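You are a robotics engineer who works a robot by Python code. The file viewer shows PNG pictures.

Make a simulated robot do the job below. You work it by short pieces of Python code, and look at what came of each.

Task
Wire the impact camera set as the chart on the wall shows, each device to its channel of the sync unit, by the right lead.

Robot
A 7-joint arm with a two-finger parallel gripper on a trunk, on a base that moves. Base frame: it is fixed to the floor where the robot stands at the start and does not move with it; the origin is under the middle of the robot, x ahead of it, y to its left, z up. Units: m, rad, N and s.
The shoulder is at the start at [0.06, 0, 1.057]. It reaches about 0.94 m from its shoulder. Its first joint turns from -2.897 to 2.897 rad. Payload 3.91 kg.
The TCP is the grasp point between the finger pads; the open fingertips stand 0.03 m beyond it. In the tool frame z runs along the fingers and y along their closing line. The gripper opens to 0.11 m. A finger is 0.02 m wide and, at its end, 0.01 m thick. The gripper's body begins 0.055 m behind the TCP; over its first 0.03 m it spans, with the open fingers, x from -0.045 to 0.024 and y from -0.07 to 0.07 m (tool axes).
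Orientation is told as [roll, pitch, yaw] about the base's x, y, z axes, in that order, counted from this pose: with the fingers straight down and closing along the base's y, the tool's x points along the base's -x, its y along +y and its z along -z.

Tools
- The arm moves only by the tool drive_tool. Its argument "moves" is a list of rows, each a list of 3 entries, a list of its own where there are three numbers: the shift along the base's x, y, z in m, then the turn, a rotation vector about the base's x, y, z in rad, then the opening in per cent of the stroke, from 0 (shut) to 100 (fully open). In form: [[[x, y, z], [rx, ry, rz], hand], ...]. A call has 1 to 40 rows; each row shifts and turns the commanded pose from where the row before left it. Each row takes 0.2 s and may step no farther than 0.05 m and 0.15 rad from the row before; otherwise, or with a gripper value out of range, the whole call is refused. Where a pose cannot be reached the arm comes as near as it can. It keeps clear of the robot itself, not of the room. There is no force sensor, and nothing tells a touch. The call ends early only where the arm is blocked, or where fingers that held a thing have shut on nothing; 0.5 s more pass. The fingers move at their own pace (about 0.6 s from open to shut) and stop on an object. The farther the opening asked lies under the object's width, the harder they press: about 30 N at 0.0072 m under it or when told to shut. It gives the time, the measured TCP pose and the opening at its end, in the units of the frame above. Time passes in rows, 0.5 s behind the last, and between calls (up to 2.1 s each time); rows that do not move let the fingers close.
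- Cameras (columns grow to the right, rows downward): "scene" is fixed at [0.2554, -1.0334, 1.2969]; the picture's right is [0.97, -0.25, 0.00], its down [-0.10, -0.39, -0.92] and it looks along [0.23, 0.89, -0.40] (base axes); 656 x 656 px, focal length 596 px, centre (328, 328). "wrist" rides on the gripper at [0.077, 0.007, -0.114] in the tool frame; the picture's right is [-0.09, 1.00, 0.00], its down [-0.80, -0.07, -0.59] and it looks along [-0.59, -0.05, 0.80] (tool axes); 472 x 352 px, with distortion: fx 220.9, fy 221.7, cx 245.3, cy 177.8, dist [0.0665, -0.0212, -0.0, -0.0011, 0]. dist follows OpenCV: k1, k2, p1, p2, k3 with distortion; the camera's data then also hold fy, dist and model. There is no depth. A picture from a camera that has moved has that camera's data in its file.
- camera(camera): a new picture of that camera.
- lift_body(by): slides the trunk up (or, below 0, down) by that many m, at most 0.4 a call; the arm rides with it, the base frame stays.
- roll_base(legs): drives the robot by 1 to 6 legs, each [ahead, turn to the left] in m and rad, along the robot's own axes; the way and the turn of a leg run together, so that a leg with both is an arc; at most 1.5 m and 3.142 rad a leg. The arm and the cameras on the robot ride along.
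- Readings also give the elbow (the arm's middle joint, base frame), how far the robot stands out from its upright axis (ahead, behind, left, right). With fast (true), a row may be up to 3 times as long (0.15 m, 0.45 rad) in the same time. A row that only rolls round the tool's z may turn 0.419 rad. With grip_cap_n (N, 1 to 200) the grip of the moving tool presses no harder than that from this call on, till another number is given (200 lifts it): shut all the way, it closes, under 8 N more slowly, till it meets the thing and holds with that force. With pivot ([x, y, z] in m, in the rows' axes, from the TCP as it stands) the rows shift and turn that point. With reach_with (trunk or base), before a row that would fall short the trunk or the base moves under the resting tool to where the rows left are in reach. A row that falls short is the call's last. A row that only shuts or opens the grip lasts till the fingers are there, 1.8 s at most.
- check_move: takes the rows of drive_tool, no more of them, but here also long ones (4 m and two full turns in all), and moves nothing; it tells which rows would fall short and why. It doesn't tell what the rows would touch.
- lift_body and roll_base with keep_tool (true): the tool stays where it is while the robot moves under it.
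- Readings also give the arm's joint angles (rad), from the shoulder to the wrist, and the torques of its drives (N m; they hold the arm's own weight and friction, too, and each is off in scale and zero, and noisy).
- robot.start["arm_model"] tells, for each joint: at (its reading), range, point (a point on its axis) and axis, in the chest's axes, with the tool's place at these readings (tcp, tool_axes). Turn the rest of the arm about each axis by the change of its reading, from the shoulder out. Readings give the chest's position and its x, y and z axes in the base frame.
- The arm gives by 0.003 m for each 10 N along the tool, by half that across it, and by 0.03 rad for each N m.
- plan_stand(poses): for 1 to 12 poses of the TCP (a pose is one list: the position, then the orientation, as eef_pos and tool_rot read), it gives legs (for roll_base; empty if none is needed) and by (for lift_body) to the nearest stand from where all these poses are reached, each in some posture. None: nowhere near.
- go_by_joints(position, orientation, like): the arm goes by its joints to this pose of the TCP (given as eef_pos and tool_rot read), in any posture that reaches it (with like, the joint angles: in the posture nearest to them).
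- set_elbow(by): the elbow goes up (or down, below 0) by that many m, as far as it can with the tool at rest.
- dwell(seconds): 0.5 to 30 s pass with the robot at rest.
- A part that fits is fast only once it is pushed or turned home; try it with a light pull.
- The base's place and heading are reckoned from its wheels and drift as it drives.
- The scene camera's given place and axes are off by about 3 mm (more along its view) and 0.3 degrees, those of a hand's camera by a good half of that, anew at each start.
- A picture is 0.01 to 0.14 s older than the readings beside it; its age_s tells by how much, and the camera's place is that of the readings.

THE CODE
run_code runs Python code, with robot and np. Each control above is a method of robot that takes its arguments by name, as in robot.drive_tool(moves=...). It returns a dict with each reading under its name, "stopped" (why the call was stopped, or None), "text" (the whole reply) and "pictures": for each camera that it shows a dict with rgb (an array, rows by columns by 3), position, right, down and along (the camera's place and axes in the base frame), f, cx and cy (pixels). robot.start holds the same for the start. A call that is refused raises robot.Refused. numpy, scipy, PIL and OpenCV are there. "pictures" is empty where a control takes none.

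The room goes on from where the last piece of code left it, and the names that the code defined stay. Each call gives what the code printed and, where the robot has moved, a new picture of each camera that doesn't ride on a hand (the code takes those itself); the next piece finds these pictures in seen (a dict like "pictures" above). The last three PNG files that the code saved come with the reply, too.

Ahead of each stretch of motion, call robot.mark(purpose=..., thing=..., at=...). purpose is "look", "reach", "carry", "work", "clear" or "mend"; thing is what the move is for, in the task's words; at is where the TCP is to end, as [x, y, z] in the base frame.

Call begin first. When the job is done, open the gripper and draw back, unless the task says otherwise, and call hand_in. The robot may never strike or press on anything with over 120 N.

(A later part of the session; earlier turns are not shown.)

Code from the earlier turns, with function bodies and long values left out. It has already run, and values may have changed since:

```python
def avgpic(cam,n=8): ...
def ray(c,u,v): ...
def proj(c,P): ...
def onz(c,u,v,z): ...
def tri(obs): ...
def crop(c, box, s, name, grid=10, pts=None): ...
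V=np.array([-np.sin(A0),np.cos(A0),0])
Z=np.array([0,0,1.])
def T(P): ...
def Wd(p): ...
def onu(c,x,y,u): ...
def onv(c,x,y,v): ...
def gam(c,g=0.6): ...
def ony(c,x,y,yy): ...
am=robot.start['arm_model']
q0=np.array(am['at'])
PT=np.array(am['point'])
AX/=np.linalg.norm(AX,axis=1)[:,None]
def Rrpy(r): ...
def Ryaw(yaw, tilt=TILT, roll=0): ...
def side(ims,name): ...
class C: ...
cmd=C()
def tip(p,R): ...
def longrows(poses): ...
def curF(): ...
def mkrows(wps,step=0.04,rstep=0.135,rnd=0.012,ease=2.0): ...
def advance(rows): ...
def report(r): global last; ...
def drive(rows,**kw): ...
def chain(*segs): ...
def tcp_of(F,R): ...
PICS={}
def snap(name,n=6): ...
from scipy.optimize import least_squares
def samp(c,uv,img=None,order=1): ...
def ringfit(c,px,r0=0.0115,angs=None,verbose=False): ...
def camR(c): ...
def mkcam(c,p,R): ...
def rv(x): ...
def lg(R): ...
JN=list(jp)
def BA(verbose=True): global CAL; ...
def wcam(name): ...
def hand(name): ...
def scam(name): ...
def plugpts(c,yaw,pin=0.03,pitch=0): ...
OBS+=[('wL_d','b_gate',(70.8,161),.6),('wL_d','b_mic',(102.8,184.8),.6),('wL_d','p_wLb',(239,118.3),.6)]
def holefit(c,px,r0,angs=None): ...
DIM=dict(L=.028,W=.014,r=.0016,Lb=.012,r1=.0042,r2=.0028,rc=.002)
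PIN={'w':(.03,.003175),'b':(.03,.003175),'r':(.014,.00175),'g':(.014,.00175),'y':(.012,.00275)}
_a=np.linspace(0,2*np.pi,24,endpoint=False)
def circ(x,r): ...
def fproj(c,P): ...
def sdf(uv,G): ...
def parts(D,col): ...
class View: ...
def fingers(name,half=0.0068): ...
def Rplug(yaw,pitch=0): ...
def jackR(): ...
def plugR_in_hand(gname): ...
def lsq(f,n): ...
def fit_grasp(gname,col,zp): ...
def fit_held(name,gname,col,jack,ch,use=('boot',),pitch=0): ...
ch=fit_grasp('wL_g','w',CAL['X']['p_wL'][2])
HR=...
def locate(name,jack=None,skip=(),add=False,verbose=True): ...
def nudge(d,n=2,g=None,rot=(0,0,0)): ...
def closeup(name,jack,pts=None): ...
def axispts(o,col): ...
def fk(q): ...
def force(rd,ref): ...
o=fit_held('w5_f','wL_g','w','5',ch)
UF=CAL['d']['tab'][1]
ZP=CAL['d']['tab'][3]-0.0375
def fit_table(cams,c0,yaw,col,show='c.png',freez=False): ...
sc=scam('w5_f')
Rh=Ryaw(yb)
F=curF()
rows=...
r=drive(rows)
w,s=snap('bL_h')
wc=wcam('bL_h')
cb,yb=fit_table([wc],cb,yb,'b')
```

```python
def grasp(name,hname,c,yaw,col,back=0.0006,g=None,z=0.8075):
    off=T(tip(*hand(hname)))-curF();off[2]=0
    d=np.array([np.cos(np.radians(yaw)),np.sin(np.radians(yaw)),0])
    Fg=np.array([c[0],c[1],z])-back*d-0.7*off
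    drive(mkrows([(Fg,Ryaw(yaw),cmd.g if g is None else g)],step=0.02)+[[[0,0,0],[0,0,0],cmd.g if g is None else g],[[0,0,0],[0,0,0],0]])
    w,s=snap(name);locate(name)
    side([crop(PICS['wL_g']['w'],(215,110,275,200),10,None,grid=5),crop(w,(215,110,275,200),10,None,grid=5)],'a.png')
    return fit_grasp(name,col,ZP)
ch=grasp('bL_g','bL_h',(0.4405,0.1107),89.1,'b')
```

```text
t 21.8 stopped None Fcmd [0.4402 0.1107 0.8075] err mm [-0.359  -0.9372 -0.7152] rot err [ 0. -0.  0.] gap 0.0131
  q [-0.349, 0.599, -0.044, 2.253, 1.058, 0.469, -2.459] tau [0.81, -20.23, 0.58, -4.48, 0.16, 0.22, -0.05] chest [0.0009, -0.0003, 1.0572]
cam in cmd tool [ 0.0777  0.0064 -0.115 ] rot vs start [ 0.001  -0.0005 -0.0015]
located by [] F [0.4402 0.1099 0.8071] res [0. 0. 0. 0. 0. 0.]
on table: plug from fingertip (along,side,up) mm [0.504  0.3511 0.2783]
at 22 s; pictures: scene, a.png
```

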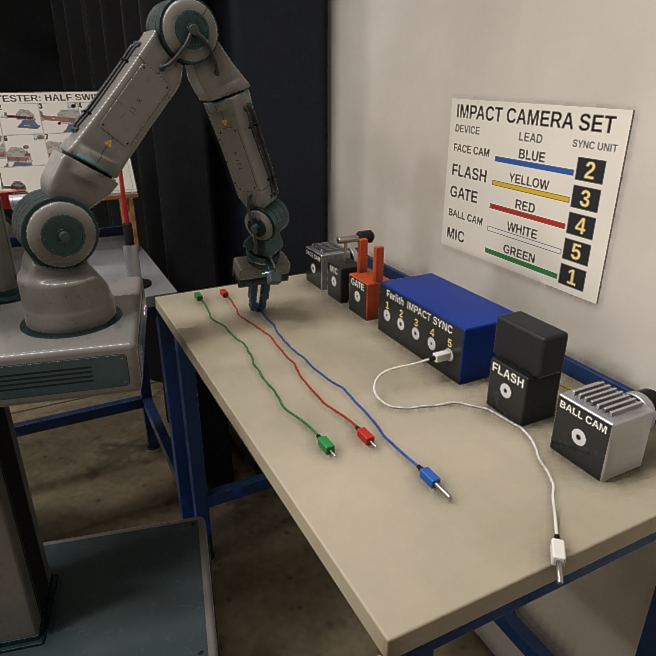

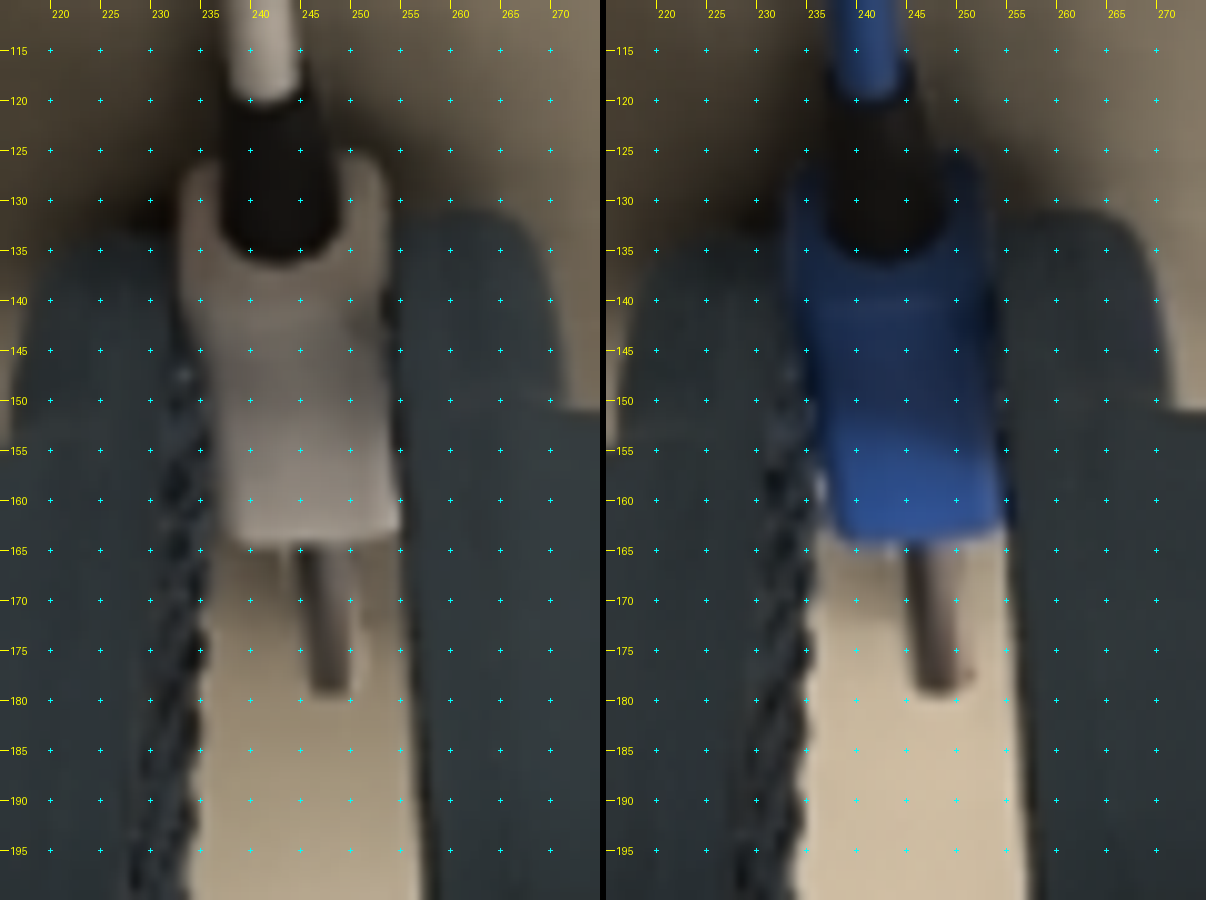

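```python
def prepose(gname,col,jack,ch,gap):
    Rh=jackR()@plugR_in_hand(gname).T
    c=Wd(CAL['X'][jack])+jackR()@np.array([-(gap+PIN[col][0]+DIM['L']/2),.0002,.0003])
    return T(tip(c-Rh@ch,Rh)),Rh
def look_in(name,gname,col,jack,ch,hole=True,skip=()):
    w,s=snap(name);locate(name,jack if hole else None,skip=tuple(DONE)+tuple(skip))
    o=fit_held(name,gname,col,jack,ch);closeup(name,jack,axispts(o,col))
    crop(w,(0,0,472,230),3,'a.png',grid=20,pts=proj(wcam(name),Wd(np.array([CAL['X'][k] for k in JN if abs(CAL['X'][k][1]-curF()[1])<.25]))))
    return o
DONE=['5']
Fp,Rp_=prepose('bL_g','b','face',ch,0.006);print(Fp)
F=curF()
rows=mkrows([(F+[0.003,0.008,0.045],Ryaw(86),0),((0.535,Fp[1],0.852),Ryaw(4),0),(Fp-[.022,0,0],Rp_,0),(Fp,Rp_,0)],step=0.025,rnd=0.008)
print(len(rows),robot.check_move(moves=rows)['text'])
robot.mark(purpose='carry',thing='blue lead, plug to FACE CAM',at=tcp_of(Fp,Rp_))
r=drive(rows)
o=look_in('bf_a','bL_g','b','face',ch,hole=False)
```

```text
[0.5747 0.2044 0.8449]
17 every row is in reach
t 25.6 stopped None Fcmd [0.5747 0.2044 0.8449] err mm [-0.1116 -1.2611  0.8723] rot err [-0.0019 -0.0021  0.0035] gap 0.0131
  q [-1.293, 0.826, -0.803, 1.925, 1.065, 0.407, -0.403] tau [0.43, -24.02, -5.54, -6.47, 0.14, -0.48, -0.03] chest [0.0011, -0.0002, 1.0575]
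cam in cmd tool [ 0.0762  0.0063 -0.1154] rot vs start [-0.0023 -0.0022  0.0025]
located by ['mic'] F [0.5757 0.2049 0.8458] res [ 0.9  2.7 -0.2  0.2 -0.   0.8  0.7  0.1]
axis [1.     0.0049 0.0017]
by kinematics tip-jack mm [-5.0093  0.9532  1.281 ] from fingertip [0.504  0.3511 0.2783]
by two cameras tip-jack mm [-3.7946  0.7262 -0.0489] from fingertip [ 1.7154  0.1205 -1.054 ]
at 26 s; pictures: scene, c.png, b.png, a.png
```

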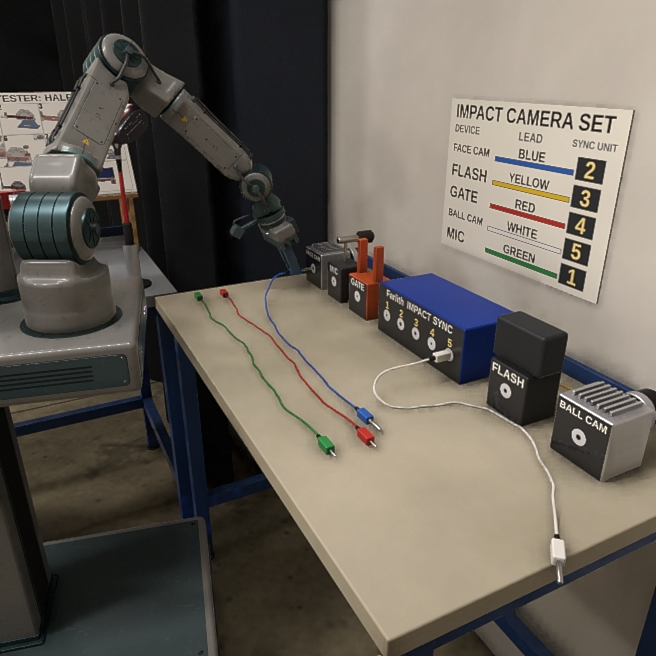

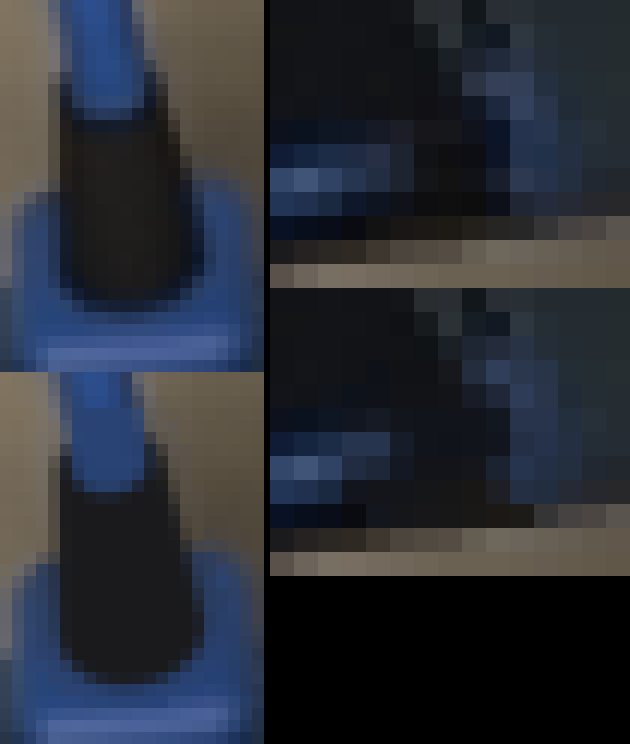

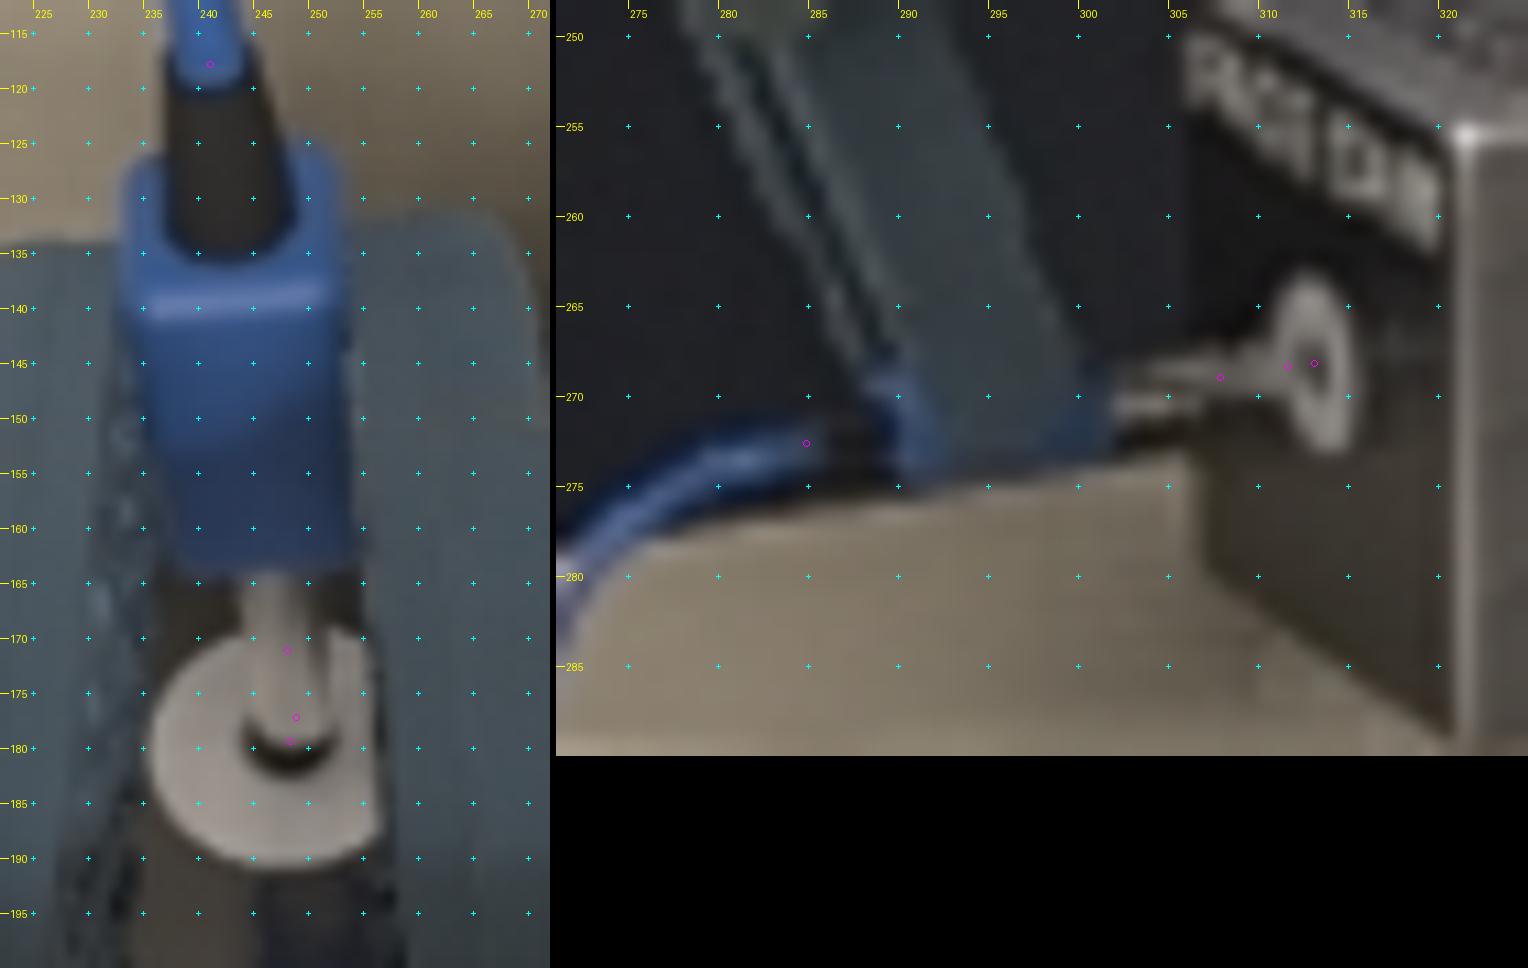

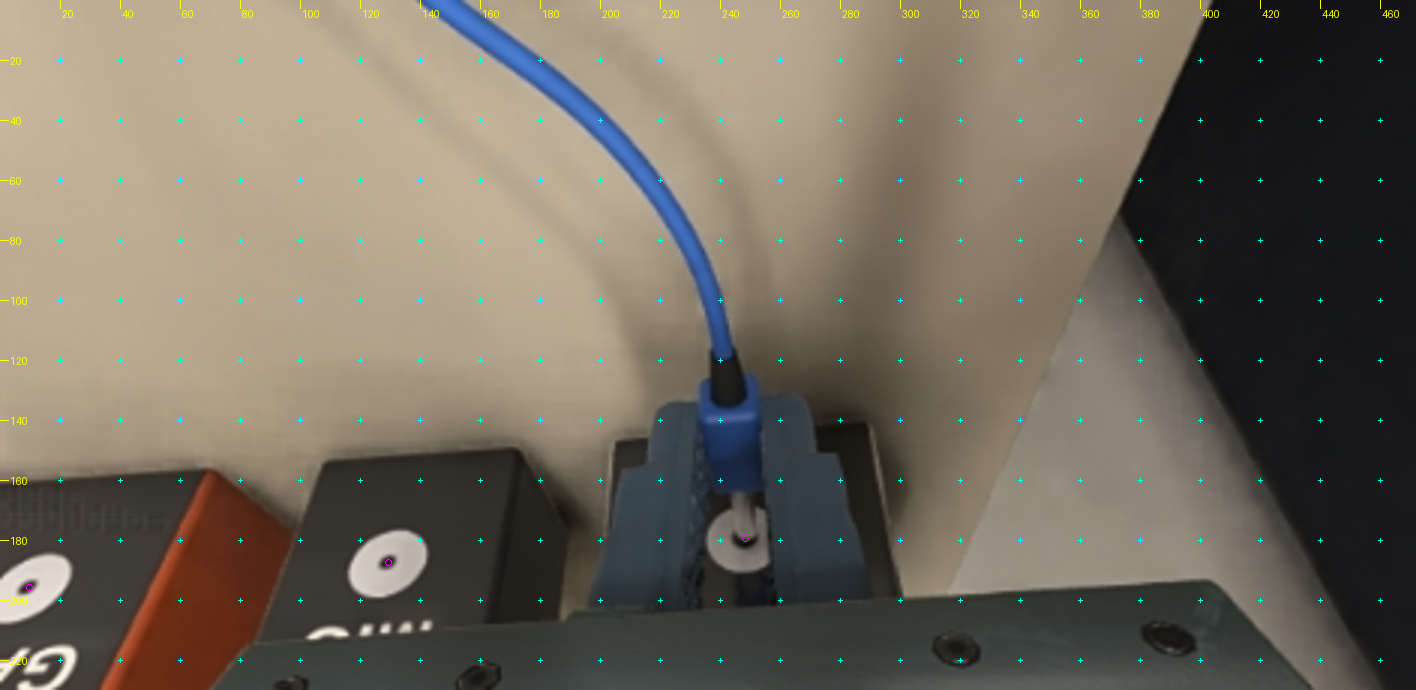

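```python
def arcfit(c,px,angs,r=0.01178):
    P=T(onu(c,*px,UF))
    for it in range(3):
        E=[]
        for t in np.radians(angs):
            rr=np.linspace(r-.0028,r+.0018,50);pts=P+np.outer(rr,[0,np.cos(t),np.sin(t)])
            I=samp(c,proj(c,Wd(pts)));hi=I[:12].mean();lo=I[35:].min()
            if hi-lo<25:continue
            m=(hi+lo)/2;k=12+np.argmax(I[12:]<m);f=(I[k-1]-m)/(I[k-1]-I[k]);E.append((pts[k-1]*(1-f)+pts[k]*f)[1:])
        E=np.array(E);so=least_squares(lambda x:np.linalg.norm(E-x,axis=1)-r,P[1:],loss='soft_l1',f_scale=1e-4);P=np.array([UF,*so.x])
    return proj(c,Wd(P))[0],r,float(np.std(so.fun)),P
def locate(name,jack=None,skip=(),add=False,verbose=True,extra=(),sp=.0006,sr=.0012):
    CAL['H'].pop(name,None);p0,R0_=hand(name);pg,Rg_,pm,Rm=CAL['M'];wc=wcam(name);ob=list(extra)
    for k in JN:
        if k in skip:continue
        X=Wd(CAL['X'][k]);px=proj(wc,X)[0]
        try:
            if k==jack:
                o=arcfit(wc,px,np.arange(65,215,6))
                if o[2]<2e-4:ob.append((k,o[0],.2))
                continue
            e=proj(wc,X+np.outer(np.cos(_a),V)*.0135+np.outer(np.sin(_a),Z)*.0135)
            lim=lambda x:214-(x-85)*0.066 if x>85 else 214+(85-x)
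            if abs((X-wc['position'])@V)>.3 or (X-wc['position'])@wc['along']<.05 or px[0]<7 or px[0]>464 or 196<px[0]<291 or px[1]+5>lim(px[0]):continue
            if e[:,0].min()>1 and e[:,0].max()<471 and not(e[:,0].max()>200 and e[:,0].min()<287) and e[:,1].max()<lim(px[0]):
                o=ringfit(wc,px)
                if o[2]<2e-4 and abs(o[1]-.0118)<4e-4:ob.append((k,o[0],.15));continue
            o=holefit(wc,px,HR[k])
            if o[2]<1.3e-4 and abs(o[1]-HR[k])<2.5e-4:ob.append((k,o[0]-(o[0]-[245,240])*.0022,.25))
        except Exception as ex:pass
    def f(x):
        R=rv(x[3:])@R0_;c=mkcam(wc,p0+x[:3]+R@pm,R@Rm)
        return np.concatenate([x[:3]/sp,x[3:]/sr]+[(proj(c,Wd(CAL['X'][k]))[0]-px)/sg for k,px,sg in ob])
    so=least_squares(f,np.zeros(6),x_scale=1e-3);CAL['H'][name]=(p0+so.x[:3],rv(so.x[3:])@R0_)
    if verbose:print('located by',[o[0] for o in ob],'F',T(tip(*CAL['H'][name])),'res',np.round(so.fun,1))
    if add:
        OBS[:]=[o for o in OBS if not(o[0]==name and o[1] in JN)];OBS.extend([(name,k,tuple(px),sg) for k,px,sg in ob])
locate('w5_b','5');locate('bf_a','face',add=True);BA();UF=CAL['d']['tab'][1];ZP=CAL['d']['tab'][3]-0.0375
ch=fit_grasp('bL_g','b',ZP)
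o=fit_held('bf_a','bL_g','b','face',ch)
```

```text
located by ['2', '3', '4', '5', 'flash'] F [ 0.5744 -0.3373  0.8453] res [-0.2  0.9 -1.6  0.1  0.2  0.3 -0.1  0.   0.2 -0.1 -0.3 -0.1  0.1  0.   0.2 -0.2]
located by ['face', 'mic'] F [0.5757 0.205  0.8459] res [ 0.7  2.4 -0.1  0.2 -0.   0.5  0.1  0.1  0.4  0. ]
cost 117.80641255478247 dof 196
sc [-0.0013  0.0034 -0.0012 -0.0013  0.002  -0.0029] +- [0.0013 0.0011 0.0014 0.0007 0.0014 0.001 ]
mt [-0.0011  0.0005  0.0013 -0.0018  0.0008  0.0004] +- [0.0004 0.0003 0.0007 0.001  0.0015 0.001 ]
mg [-0.0001 -0.0003 -0.0007  0.0009 -0.0011  0.0015] +- [0.0002 0.0002 0.0002 0.0007 0.0007 0.0007]
tab [-0.003   0.6236  0.8018  0.8451] +- [0.001  0.0003 0.0008 0.0007]
jv [ 0.2034  0.0927 -0.0175 -0.1368 -0.1868 -0.2368 -0.2867 -0.3367 -0.4768 -0.6164] +- [0.0004 0.0004 0.0004 0.0003 0.0003 0.0003 0.0003 0.0003 0.0004 0.0005]
fin [0.0293 0.056 ] +- [0.0009 0.0003]
ph [0.0066] +- [0.0003]
  res ('S', 'p_wLb') [0.9178 0.3672]
on table: plug from fingertip (along,side,up) mm [0.357  0.3679 0.4706]
axis [1.     0.0029 0.0015]
by kinematics tip-jack mm [-4.9447  0.9779  1.3463] from fingertip [0.357  0.3679 0.4706]
by two cameras tip-jack mm [-3.5983  0.7478 -0.111 ] from fingertip [ 1.7006  0.1366 -0.9892]
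at 26 s; pictures: c.png
```

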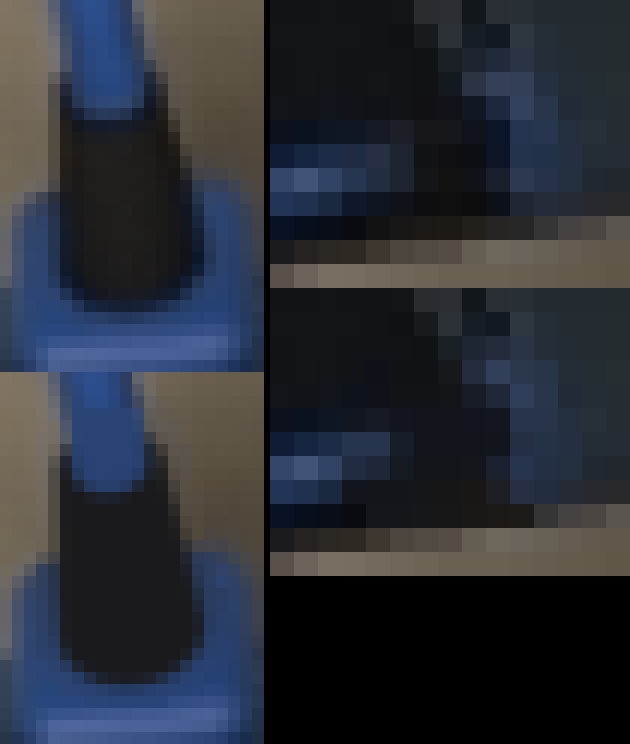

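```python
robot.mark(purpose='work',thing='blue lead, push plug into FACE CAM',at=tcp_of(curF()+[.034,0,0],cmd.R))
r=drive(nudge((2.5,-0.55,-0.4),1)+nudge((7,0,0),3))
o=look_in('bf_b','bL_g','b','face',ch);print('force',force(r,PICS['bf_a']['read']))
```

```text
t 26.7 stopped None Fcmd [0.5842 0.2038 0.8445] err mm [ 0.228  -0.2666  1.0723] rot err [-0.0009 -0.0021 -0.0032] gap 0.0131
  q [-1.283, 0.845, -0.81, 1.894, 1.056, 0.426, -0.384] tau [0.55, -24.03, -5.37, -6.74, 0.1, -0.45, -0.11] chest [0.0008, -0.0002, 1.0575]
cam in cmd tool [ 0.0763  0.0063 -0.1149] rot vs start [-0.0025 -0.0018 -0.0058]
located by ['face', 'mic'] F [0.5847 0.2035 0.8457] res [ 0.1  0.5  0.5  0.1 -0.  -0.   0.2  0.2 -0.1 -0. ]
axis [ 1.     -0.0048  0.0014]
by kinematics tip-jack mm [4.6366 0.0505 1.1113] from fingertip [0.357  0.3679 0.4706]
by two cameras tip-jack mm [ 5.896  -0.1783 -0.2787] from fingertip [ 1.6156  0.1472 -0.9216]
force [ 0.1544  0.176  -0.1412]
at 27 s; pictures: scene, c.png, b.png, a.png
```

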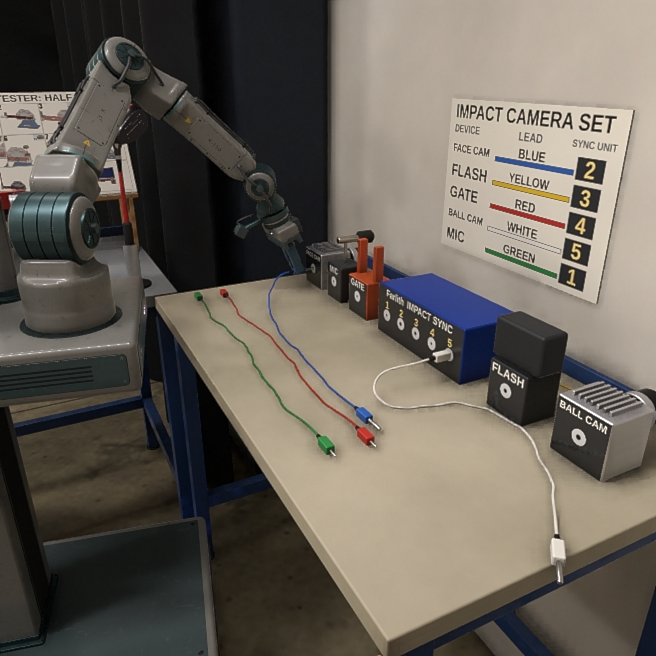

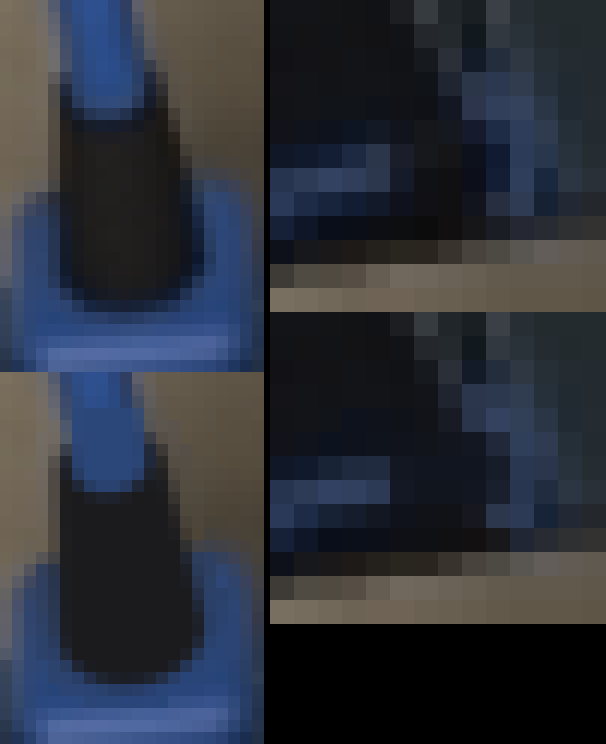

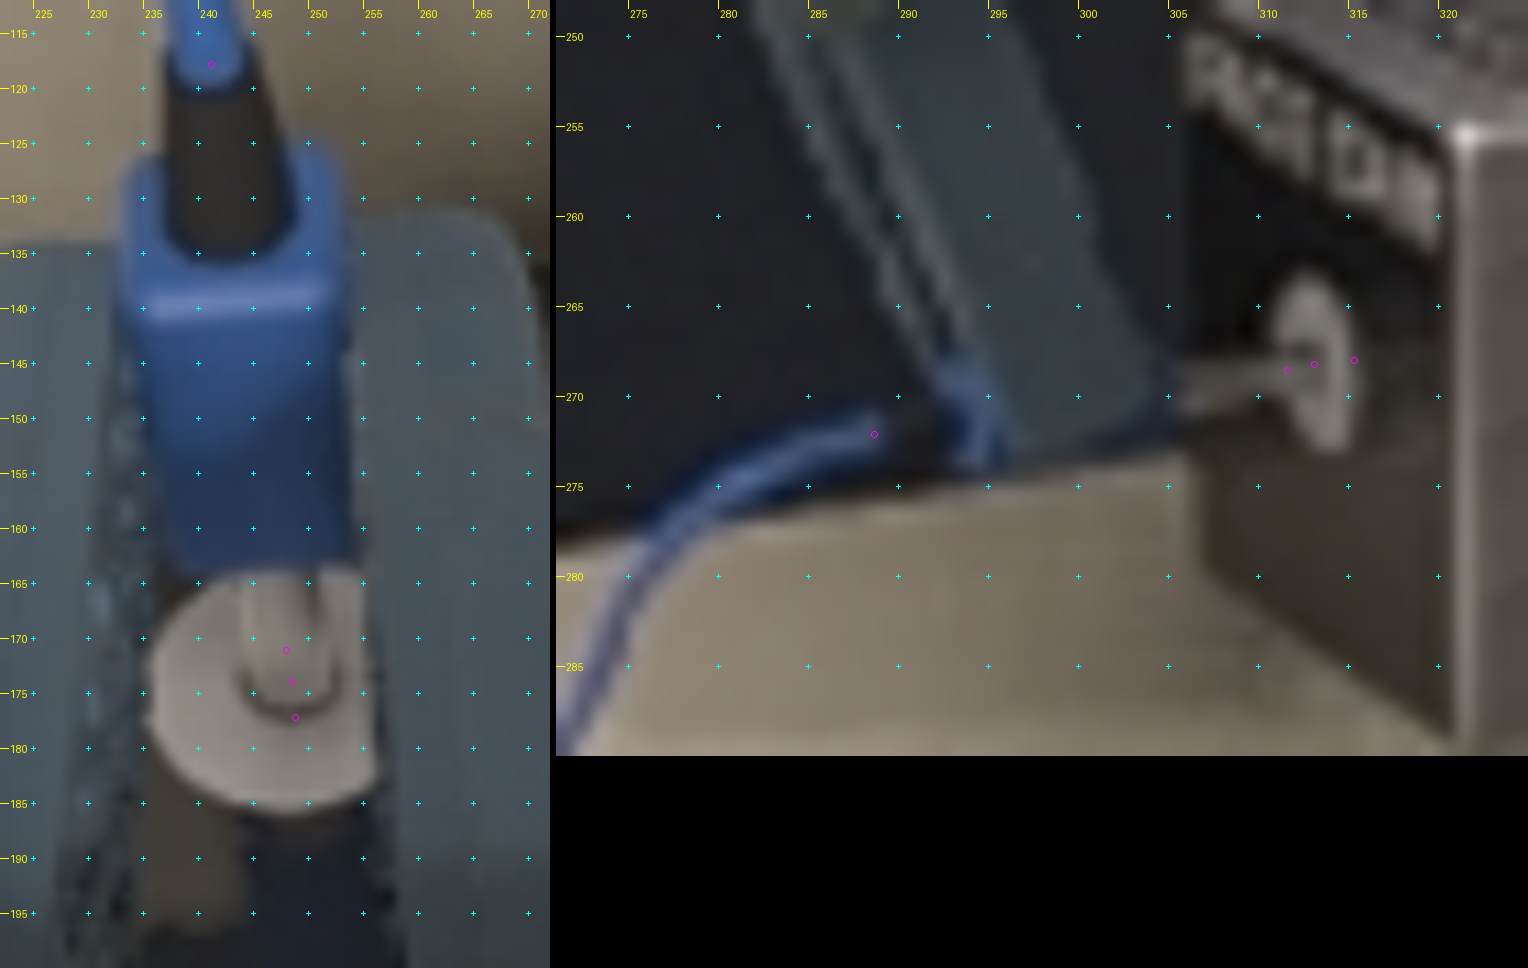

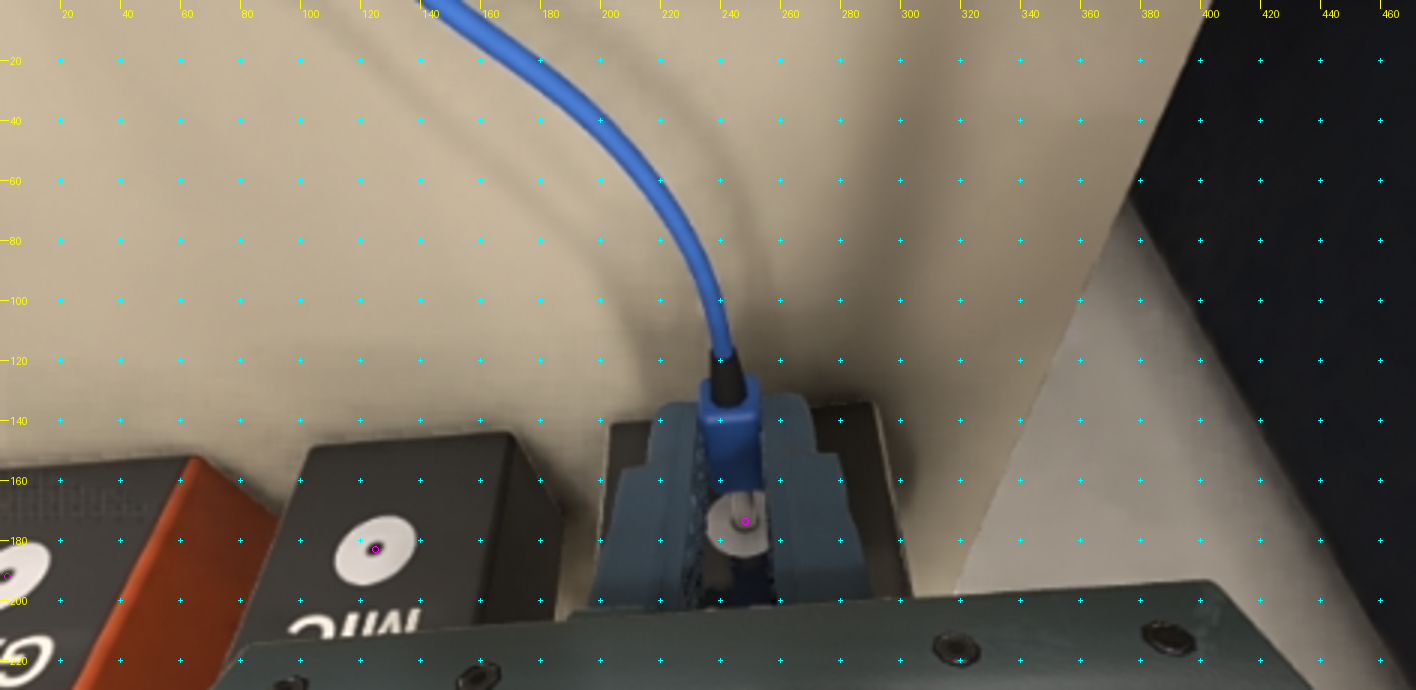

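```python
def depth(name,gname,col,jack,ch):
    ph,Rh=hand(name);Rp=Rh@plugR_in_hand(gname);tp=ph+Rh@ch+Rp[:,0]*DIM['L']/2
    d=jackR().T@(tp-Wd(CAL['X'][jack]))*1e3;print('  body front - jack mm',d);return d
def home(pre,ref,gname,col,jack,ch,rem,over=6.,pull=2.3):
    n=max(1,int(round((rem-3)/5)))
    r=drive(nudge((rem-3,0,0),n)+nudge((3+over,0,0),3))
    snap(pre+'_d');locate(pre+'_d',skip=DONE+[jack]);print('  force',force(r,PICS[ref]['read']));d1=depth(pre+'_d',gname,col,jack,ch)
    lag=(curF()-T(tip(*hand(pre+'_d'))))[0]*1e3-(T(tip(PICS[ref]['p'],PICS[ref]['R']))-T(tip(*hand(ref))))[0]*1e3
    print('  lag',lag)
    if d1[0]<-2.6 or r['stopped']: print('NOT HOME');closeup(pre+'_d',jack);return
    r=drive(nudge((-lag-pull,0,0),3))
    snap(pre+'_f');locate(pre+'_f',skip=DONE+[jack]);print('  force',force(r,PICS[ref]['read']));depth(pre+'_f',gname,col,jack,ch)
    side([crop(gam(PICS[k]['w'],.7),(225,112,270,195),11,None,grid=5) for k in('w5_f',pre+'_d',pre+'_f')],'a.png')
home('bf','bf_b','bL_g','b','face',ch,23.6)
```

```text
t 28.4 stopped None Fcmd [0.6138 0.2037 0.8445] err mm [-6.5426 -0.631   0.872 ] rot err [-0.0037  0.0069 -0.0063] gap 0.0131
  q [-1.244, 0.892, -0.82, 1.803, 1.021, 0.487, -0.344] tau [2.87, -24.75, -8.08, -12.9, 0.46, -2.14, -0.06] chest [-0.0015, -0.0003, 1.0582]
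cam in cmd tool [ 0.0818  0.0089 -0.1186] rot vs start [-0.0029  0.0059 -0.0068]
located by ['mic'] F [0.6076 0.2039 0.8463] res [ 0.9 -0.1  1.4 -0.3 -0.2  0.2 -0.   0.3]
  force [11.2999  1.7383 -0.6101]
  body front - jack mm [-2.421   0.6543  1.5731]
  lag 6.66051828500458
t 29.1 stopped None Fcmd [0.6048 0.2038 0.8445] err mm [ 2.3941 -0.8469  0.5064] rot err [-0.0028 -0.0051 -0.0049] gap 0.0131
  q [-1.244, 0.878, -0.808, 1.822, 1.033, 0.456, -0.363] tau [-1.82, -24.41, -5.58, -4.26, -0.11, 0.28, 0.05] chest [0.0015, -0.0007, 1.0576]
cam in cmd tool [ 0.0741  0.0075 -0.1135] rot vs start [-0.0019 -0.0068 -0.0045]
located by ['mic'] F [0.6082 0.2034 0.8455] res [ 0.6  0.2  0.7 -0.1 -0.1  0.1  0.   0.2]
  force [-6.4887 -0.8597  3.3872]
  body front - jack mm [-1.8865  0.2136  0.9985]
at 29 s; pictures: scene, a.png
```

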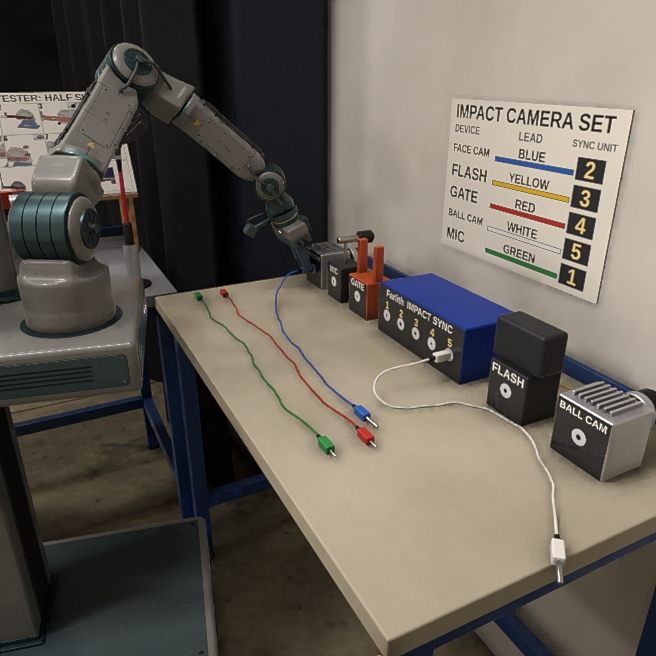

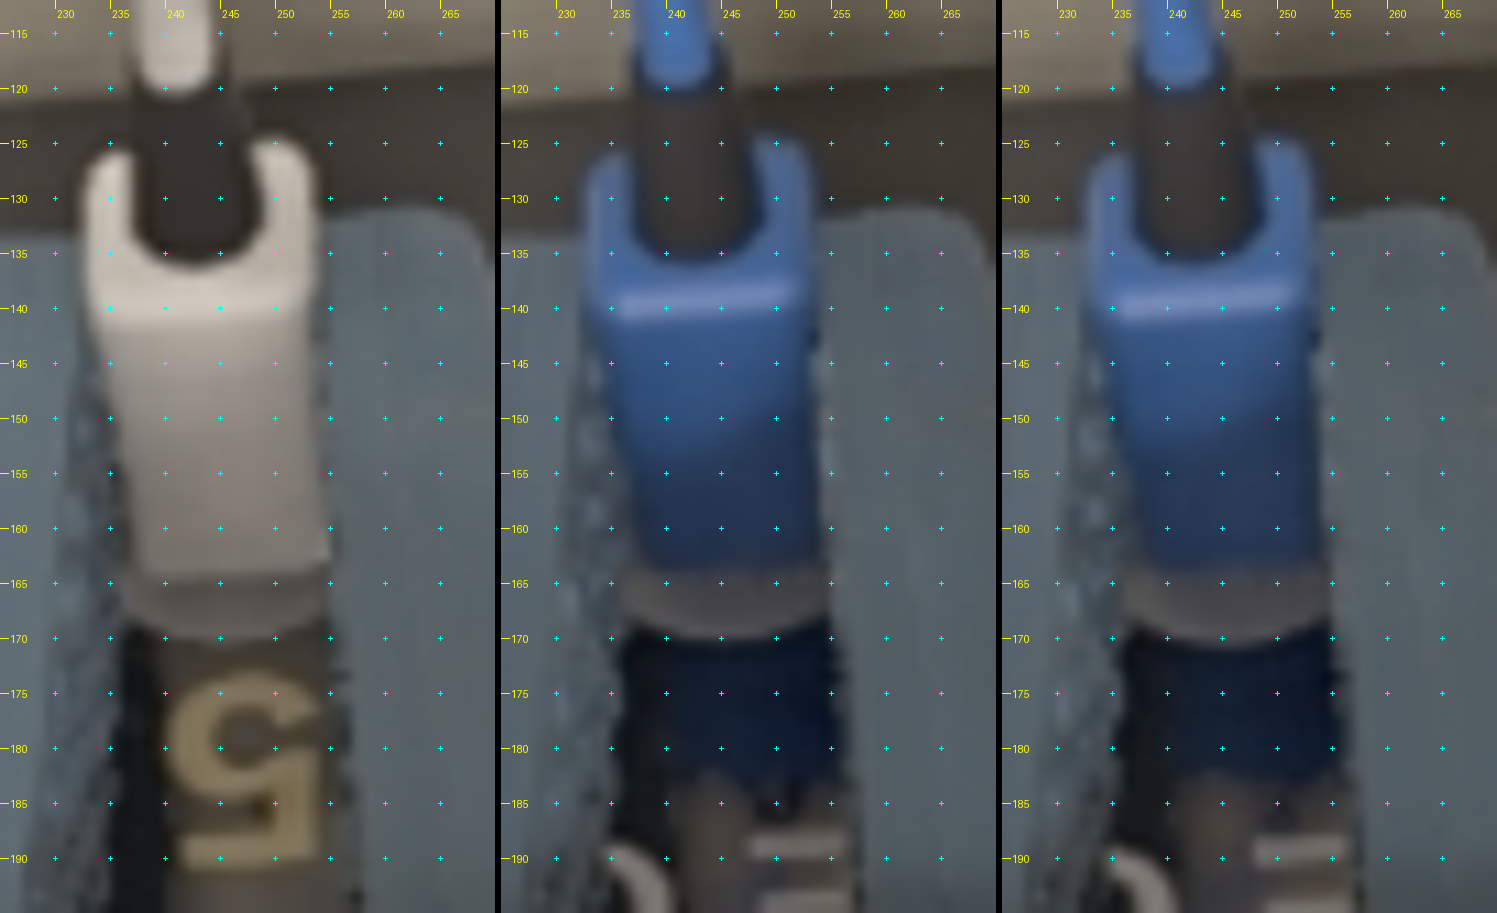

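```python
DONE.append('face');ZP=CAL['d']['tab'][3]-0.038
sc=scam('bf_f')
cb,yb=fit_table([sc],T(onz(sc,362,412,ZP)),-90,'b','b.png')
Rh=Ryaw(yb);F=curF()
robot.mark(purpose='clear',thing='blue lead in FACE CAM',at=tcp_of(F+[-0.018,0,0.045],cmd.R))
drive([[[0,0,0],[0,0,0],26]])
rows=mkrows([(F+[-0.02,0,0.045],cmd.R,26),((0.545,0.14,0.915),Ryaw(-12),26),((cb[0]+0.005,cb[1]+0.02,0.895),Rh,26),((cb[0],cb[1],0.85),Rh,26)],rnd=0.015)
print(len(rows),robot.check_move(moves=rows)['text'])
robot.mark(purpose='reach',thing='blue lead, free plug',at=tcp_of(cb,Rh))
r=drive(rows)
w,s=snap('bR_h');locate('bR_h',skip=DONE);wc=wcam('bR_h')
cb,yb=fit_table([wc],cb,yb,'b');fit_table([wc,sc],cb,yb,'b',None,True)
crop(w,(0,0,472,230),3,'a.png',grid=20,pts=proj(wc,plugpts(cb,yb)))
```

```text
plug b [ 0.4272 -0.3814  0.8071] -88.61
t 29.8 stopped None Fcmd [0.6048 0.2038 0.8445] err mm [-0.6878  0.4574 -0.9614] rot err [ 0.0019  0.0009 -0.004 ] gap 0.0287
  q [-1.241, 0.874, -0.805, 1.826, 1.033, 0.461, -0.365] tau [0.15, -24.27, -6.85, -7.11, -0.01, -0.3, 0.0] chest [0.001, -0.0007, 1.0577]
20 every row is in reach
t 34.2 stopped None Fcmd [ 0.4272 -0.3814  0.85  ] err mm [-0.0813  0.0959  1.0402] rot err [ 0.004  -0.0027  0.0037] gap 0.0287
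  q [-0.379, 0.993, -1.119, 1.99, 1.148, 0.6, -0.024] tau [-0.3, -22.49, -8.06, -4.95, 0.1, -0.49, -0.1] chest [-0.0001, -0.0004, 1.0566]
cam in cmd tool [ 0.0762  0.0062 -0.1173] rot vs start [ 0.0014 -0.0001  0.0007]
located by [] F [ 0.4271 -0.3811  0.8517] res [0. 0. 0. 0. 0. 0.]
plug b [ 0.4279 -0.3809  0.8071] -88.85
plug b [ 0.4278 -0.3812  0.8066] -88.84
at 34 s; pictures: scene, b.png, c.png, a.png
```

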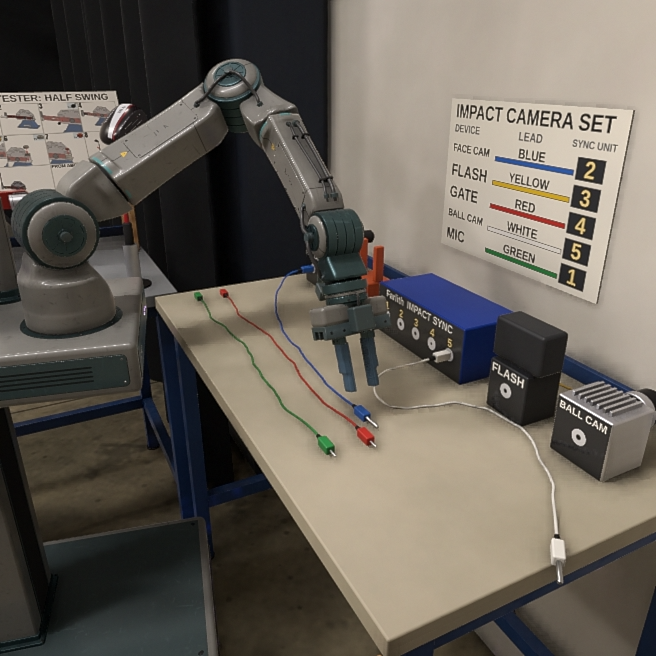

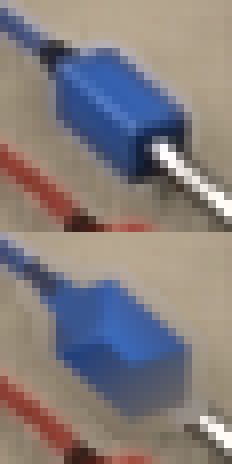

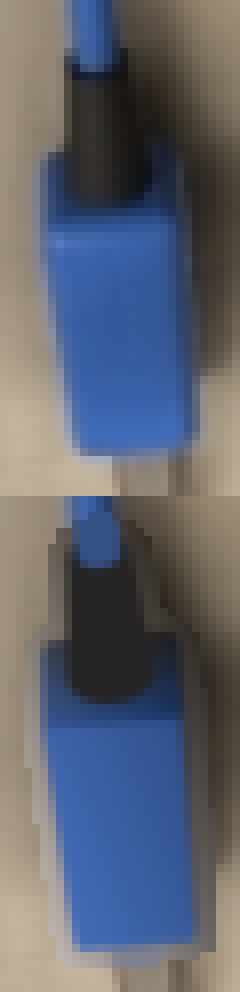

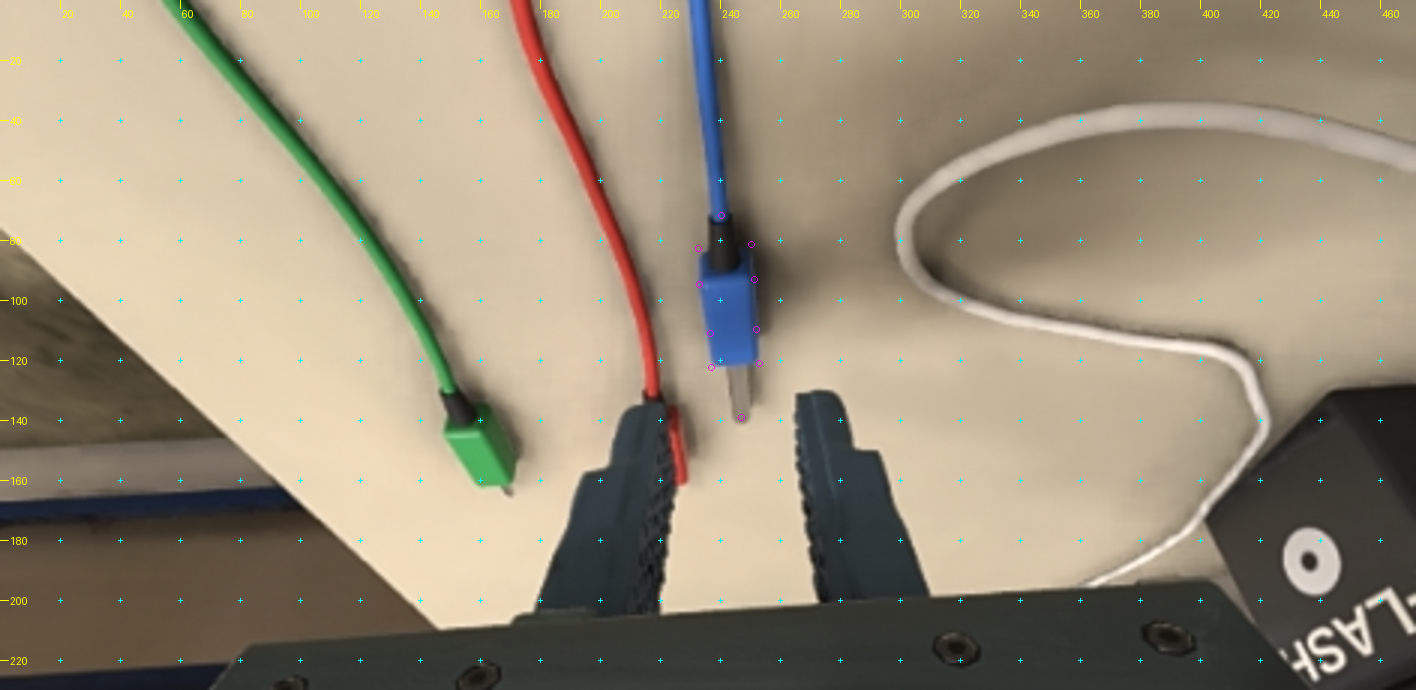

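```python
ch=grasp('bR_g','bR_h',(0.4278,-0.3810),-88.85,'b',g=22,z=0.8062)
```

```text
t 36.0 stopped None Fcmd [ 0.4278 -0.3806  0.8062] err mm [ 0.7816 -0.5538 -0.2599] rot err [ 0.004   0.0001 -0.0012] gap 0.0129
  q [-0.321, 1.038, -1.011, 1.983, 1.236, 0.518, -0.07] tau [-0.14, -22.72, -8.27, -4.34, 0.05, -0.41, -0.08] chest [0.0, -0.0004, 1.0566]
cam in cmd tool [ 0.0766  0.0078 -0.1159] rot vs start [ 0.0009 -0.0004 -0.0016]
located by [] F [ 0.4288 -0.3807  0.8065] res [0. 0. 0. 0. 0. 0.]
on table: plug from fingertip (along,side,up) mm [-0.3564  0.2958  0.5745]
at 36 s; pictures: scene, a.png
```

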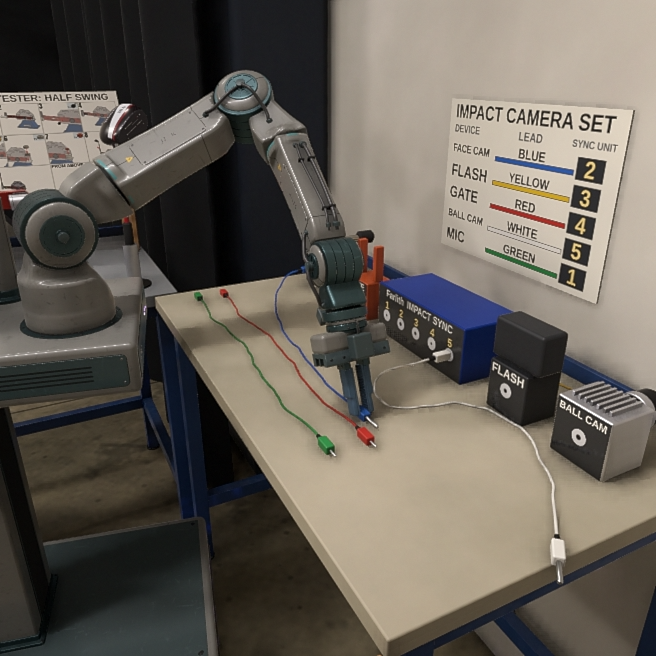

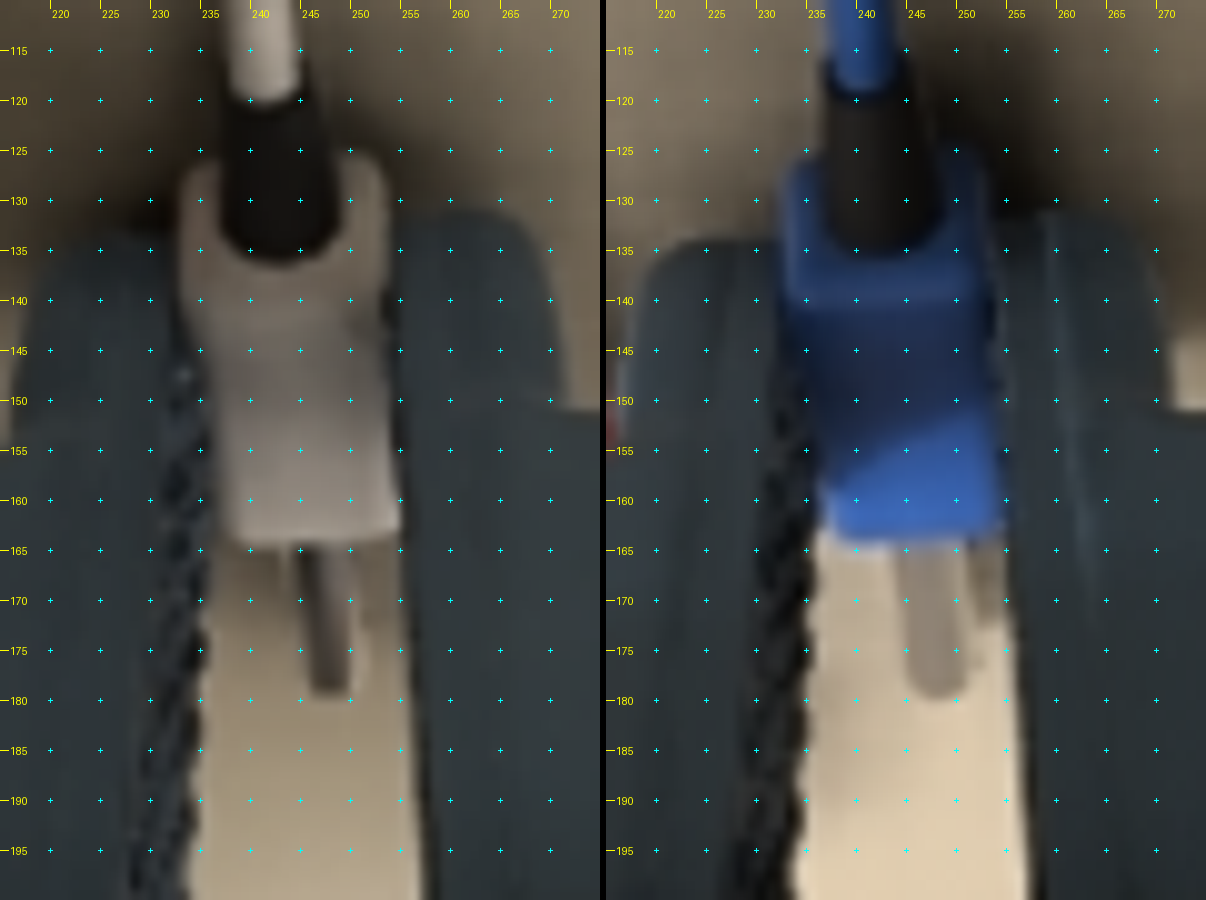

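```python
Fp,Rp_=prepose('bR_g','b','2',ch,0.005);print(Fp)
F=curF()
rows=mkrows([(F+[0.003,0.012,0.05],Ryaw(-85),0),((0.53,Fp[1]-.012,0.858),Ryaw(-6),0),(Fp-[.022,0,0],Rp_,0),(Fp,Rp_,0)],step=0.025,rnd=0.008)
print(len(rows),robot.check_move(moves=rows)['text'])
robot.mark(purpose='carry',thing='blue lead, plug to channel 2',at=tcp_of(Fp,Rp_))
r=drive(rows)
o=look_in('b2_a','bR_g','b','2',ch)
```

```text
[ 0.5746 -0.1867  0.8448]
17 every row is in reach
t 39.8 stopped None Fcmd [ 0.5746 -0.1867  0.8448] err mm [-0.4221  0.465   1.7663] rot err [-0.0019 -0.003  -0.0006] gap 0.0129
  q [-0.281, 0.696, -0.564, 1.99, 1.306, 0.483, -1.499] tau [0.19, -23.76, -3.23, -6.26, 0.22, -0.09, -0.06] chest [-0.0001, -0.001, 1.0569]
cam in cmd tool [ 0.0783  0.007  -0.1172] rot vs start [-0.0019 -0.0048 -0.0022]
located by ['gate', '1', '2', '3', '4'] F [ 0.5752 -0.1867  0.8461] res [ 2.8  0.3 -1.3 -0.4 -0.1 -1.2 -0.9  0.3  1.  -0.2 -0.1 -0.4 -0.   0.2  0.1  0.1]
axis [ 1.     -0.002   0.0034]
by kinematics tip-jack mm [-4.432   0.1471  1.6939] from fingertip [-0.3564  0.2958  0.5745]
by two cameras tip-jack mm [-4.2144  0.2239  1.4817] from fingertip [-0.1396  0.3735  0.3617]
at 40 s; pictures: scene, c.png, b.png, a.png
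```

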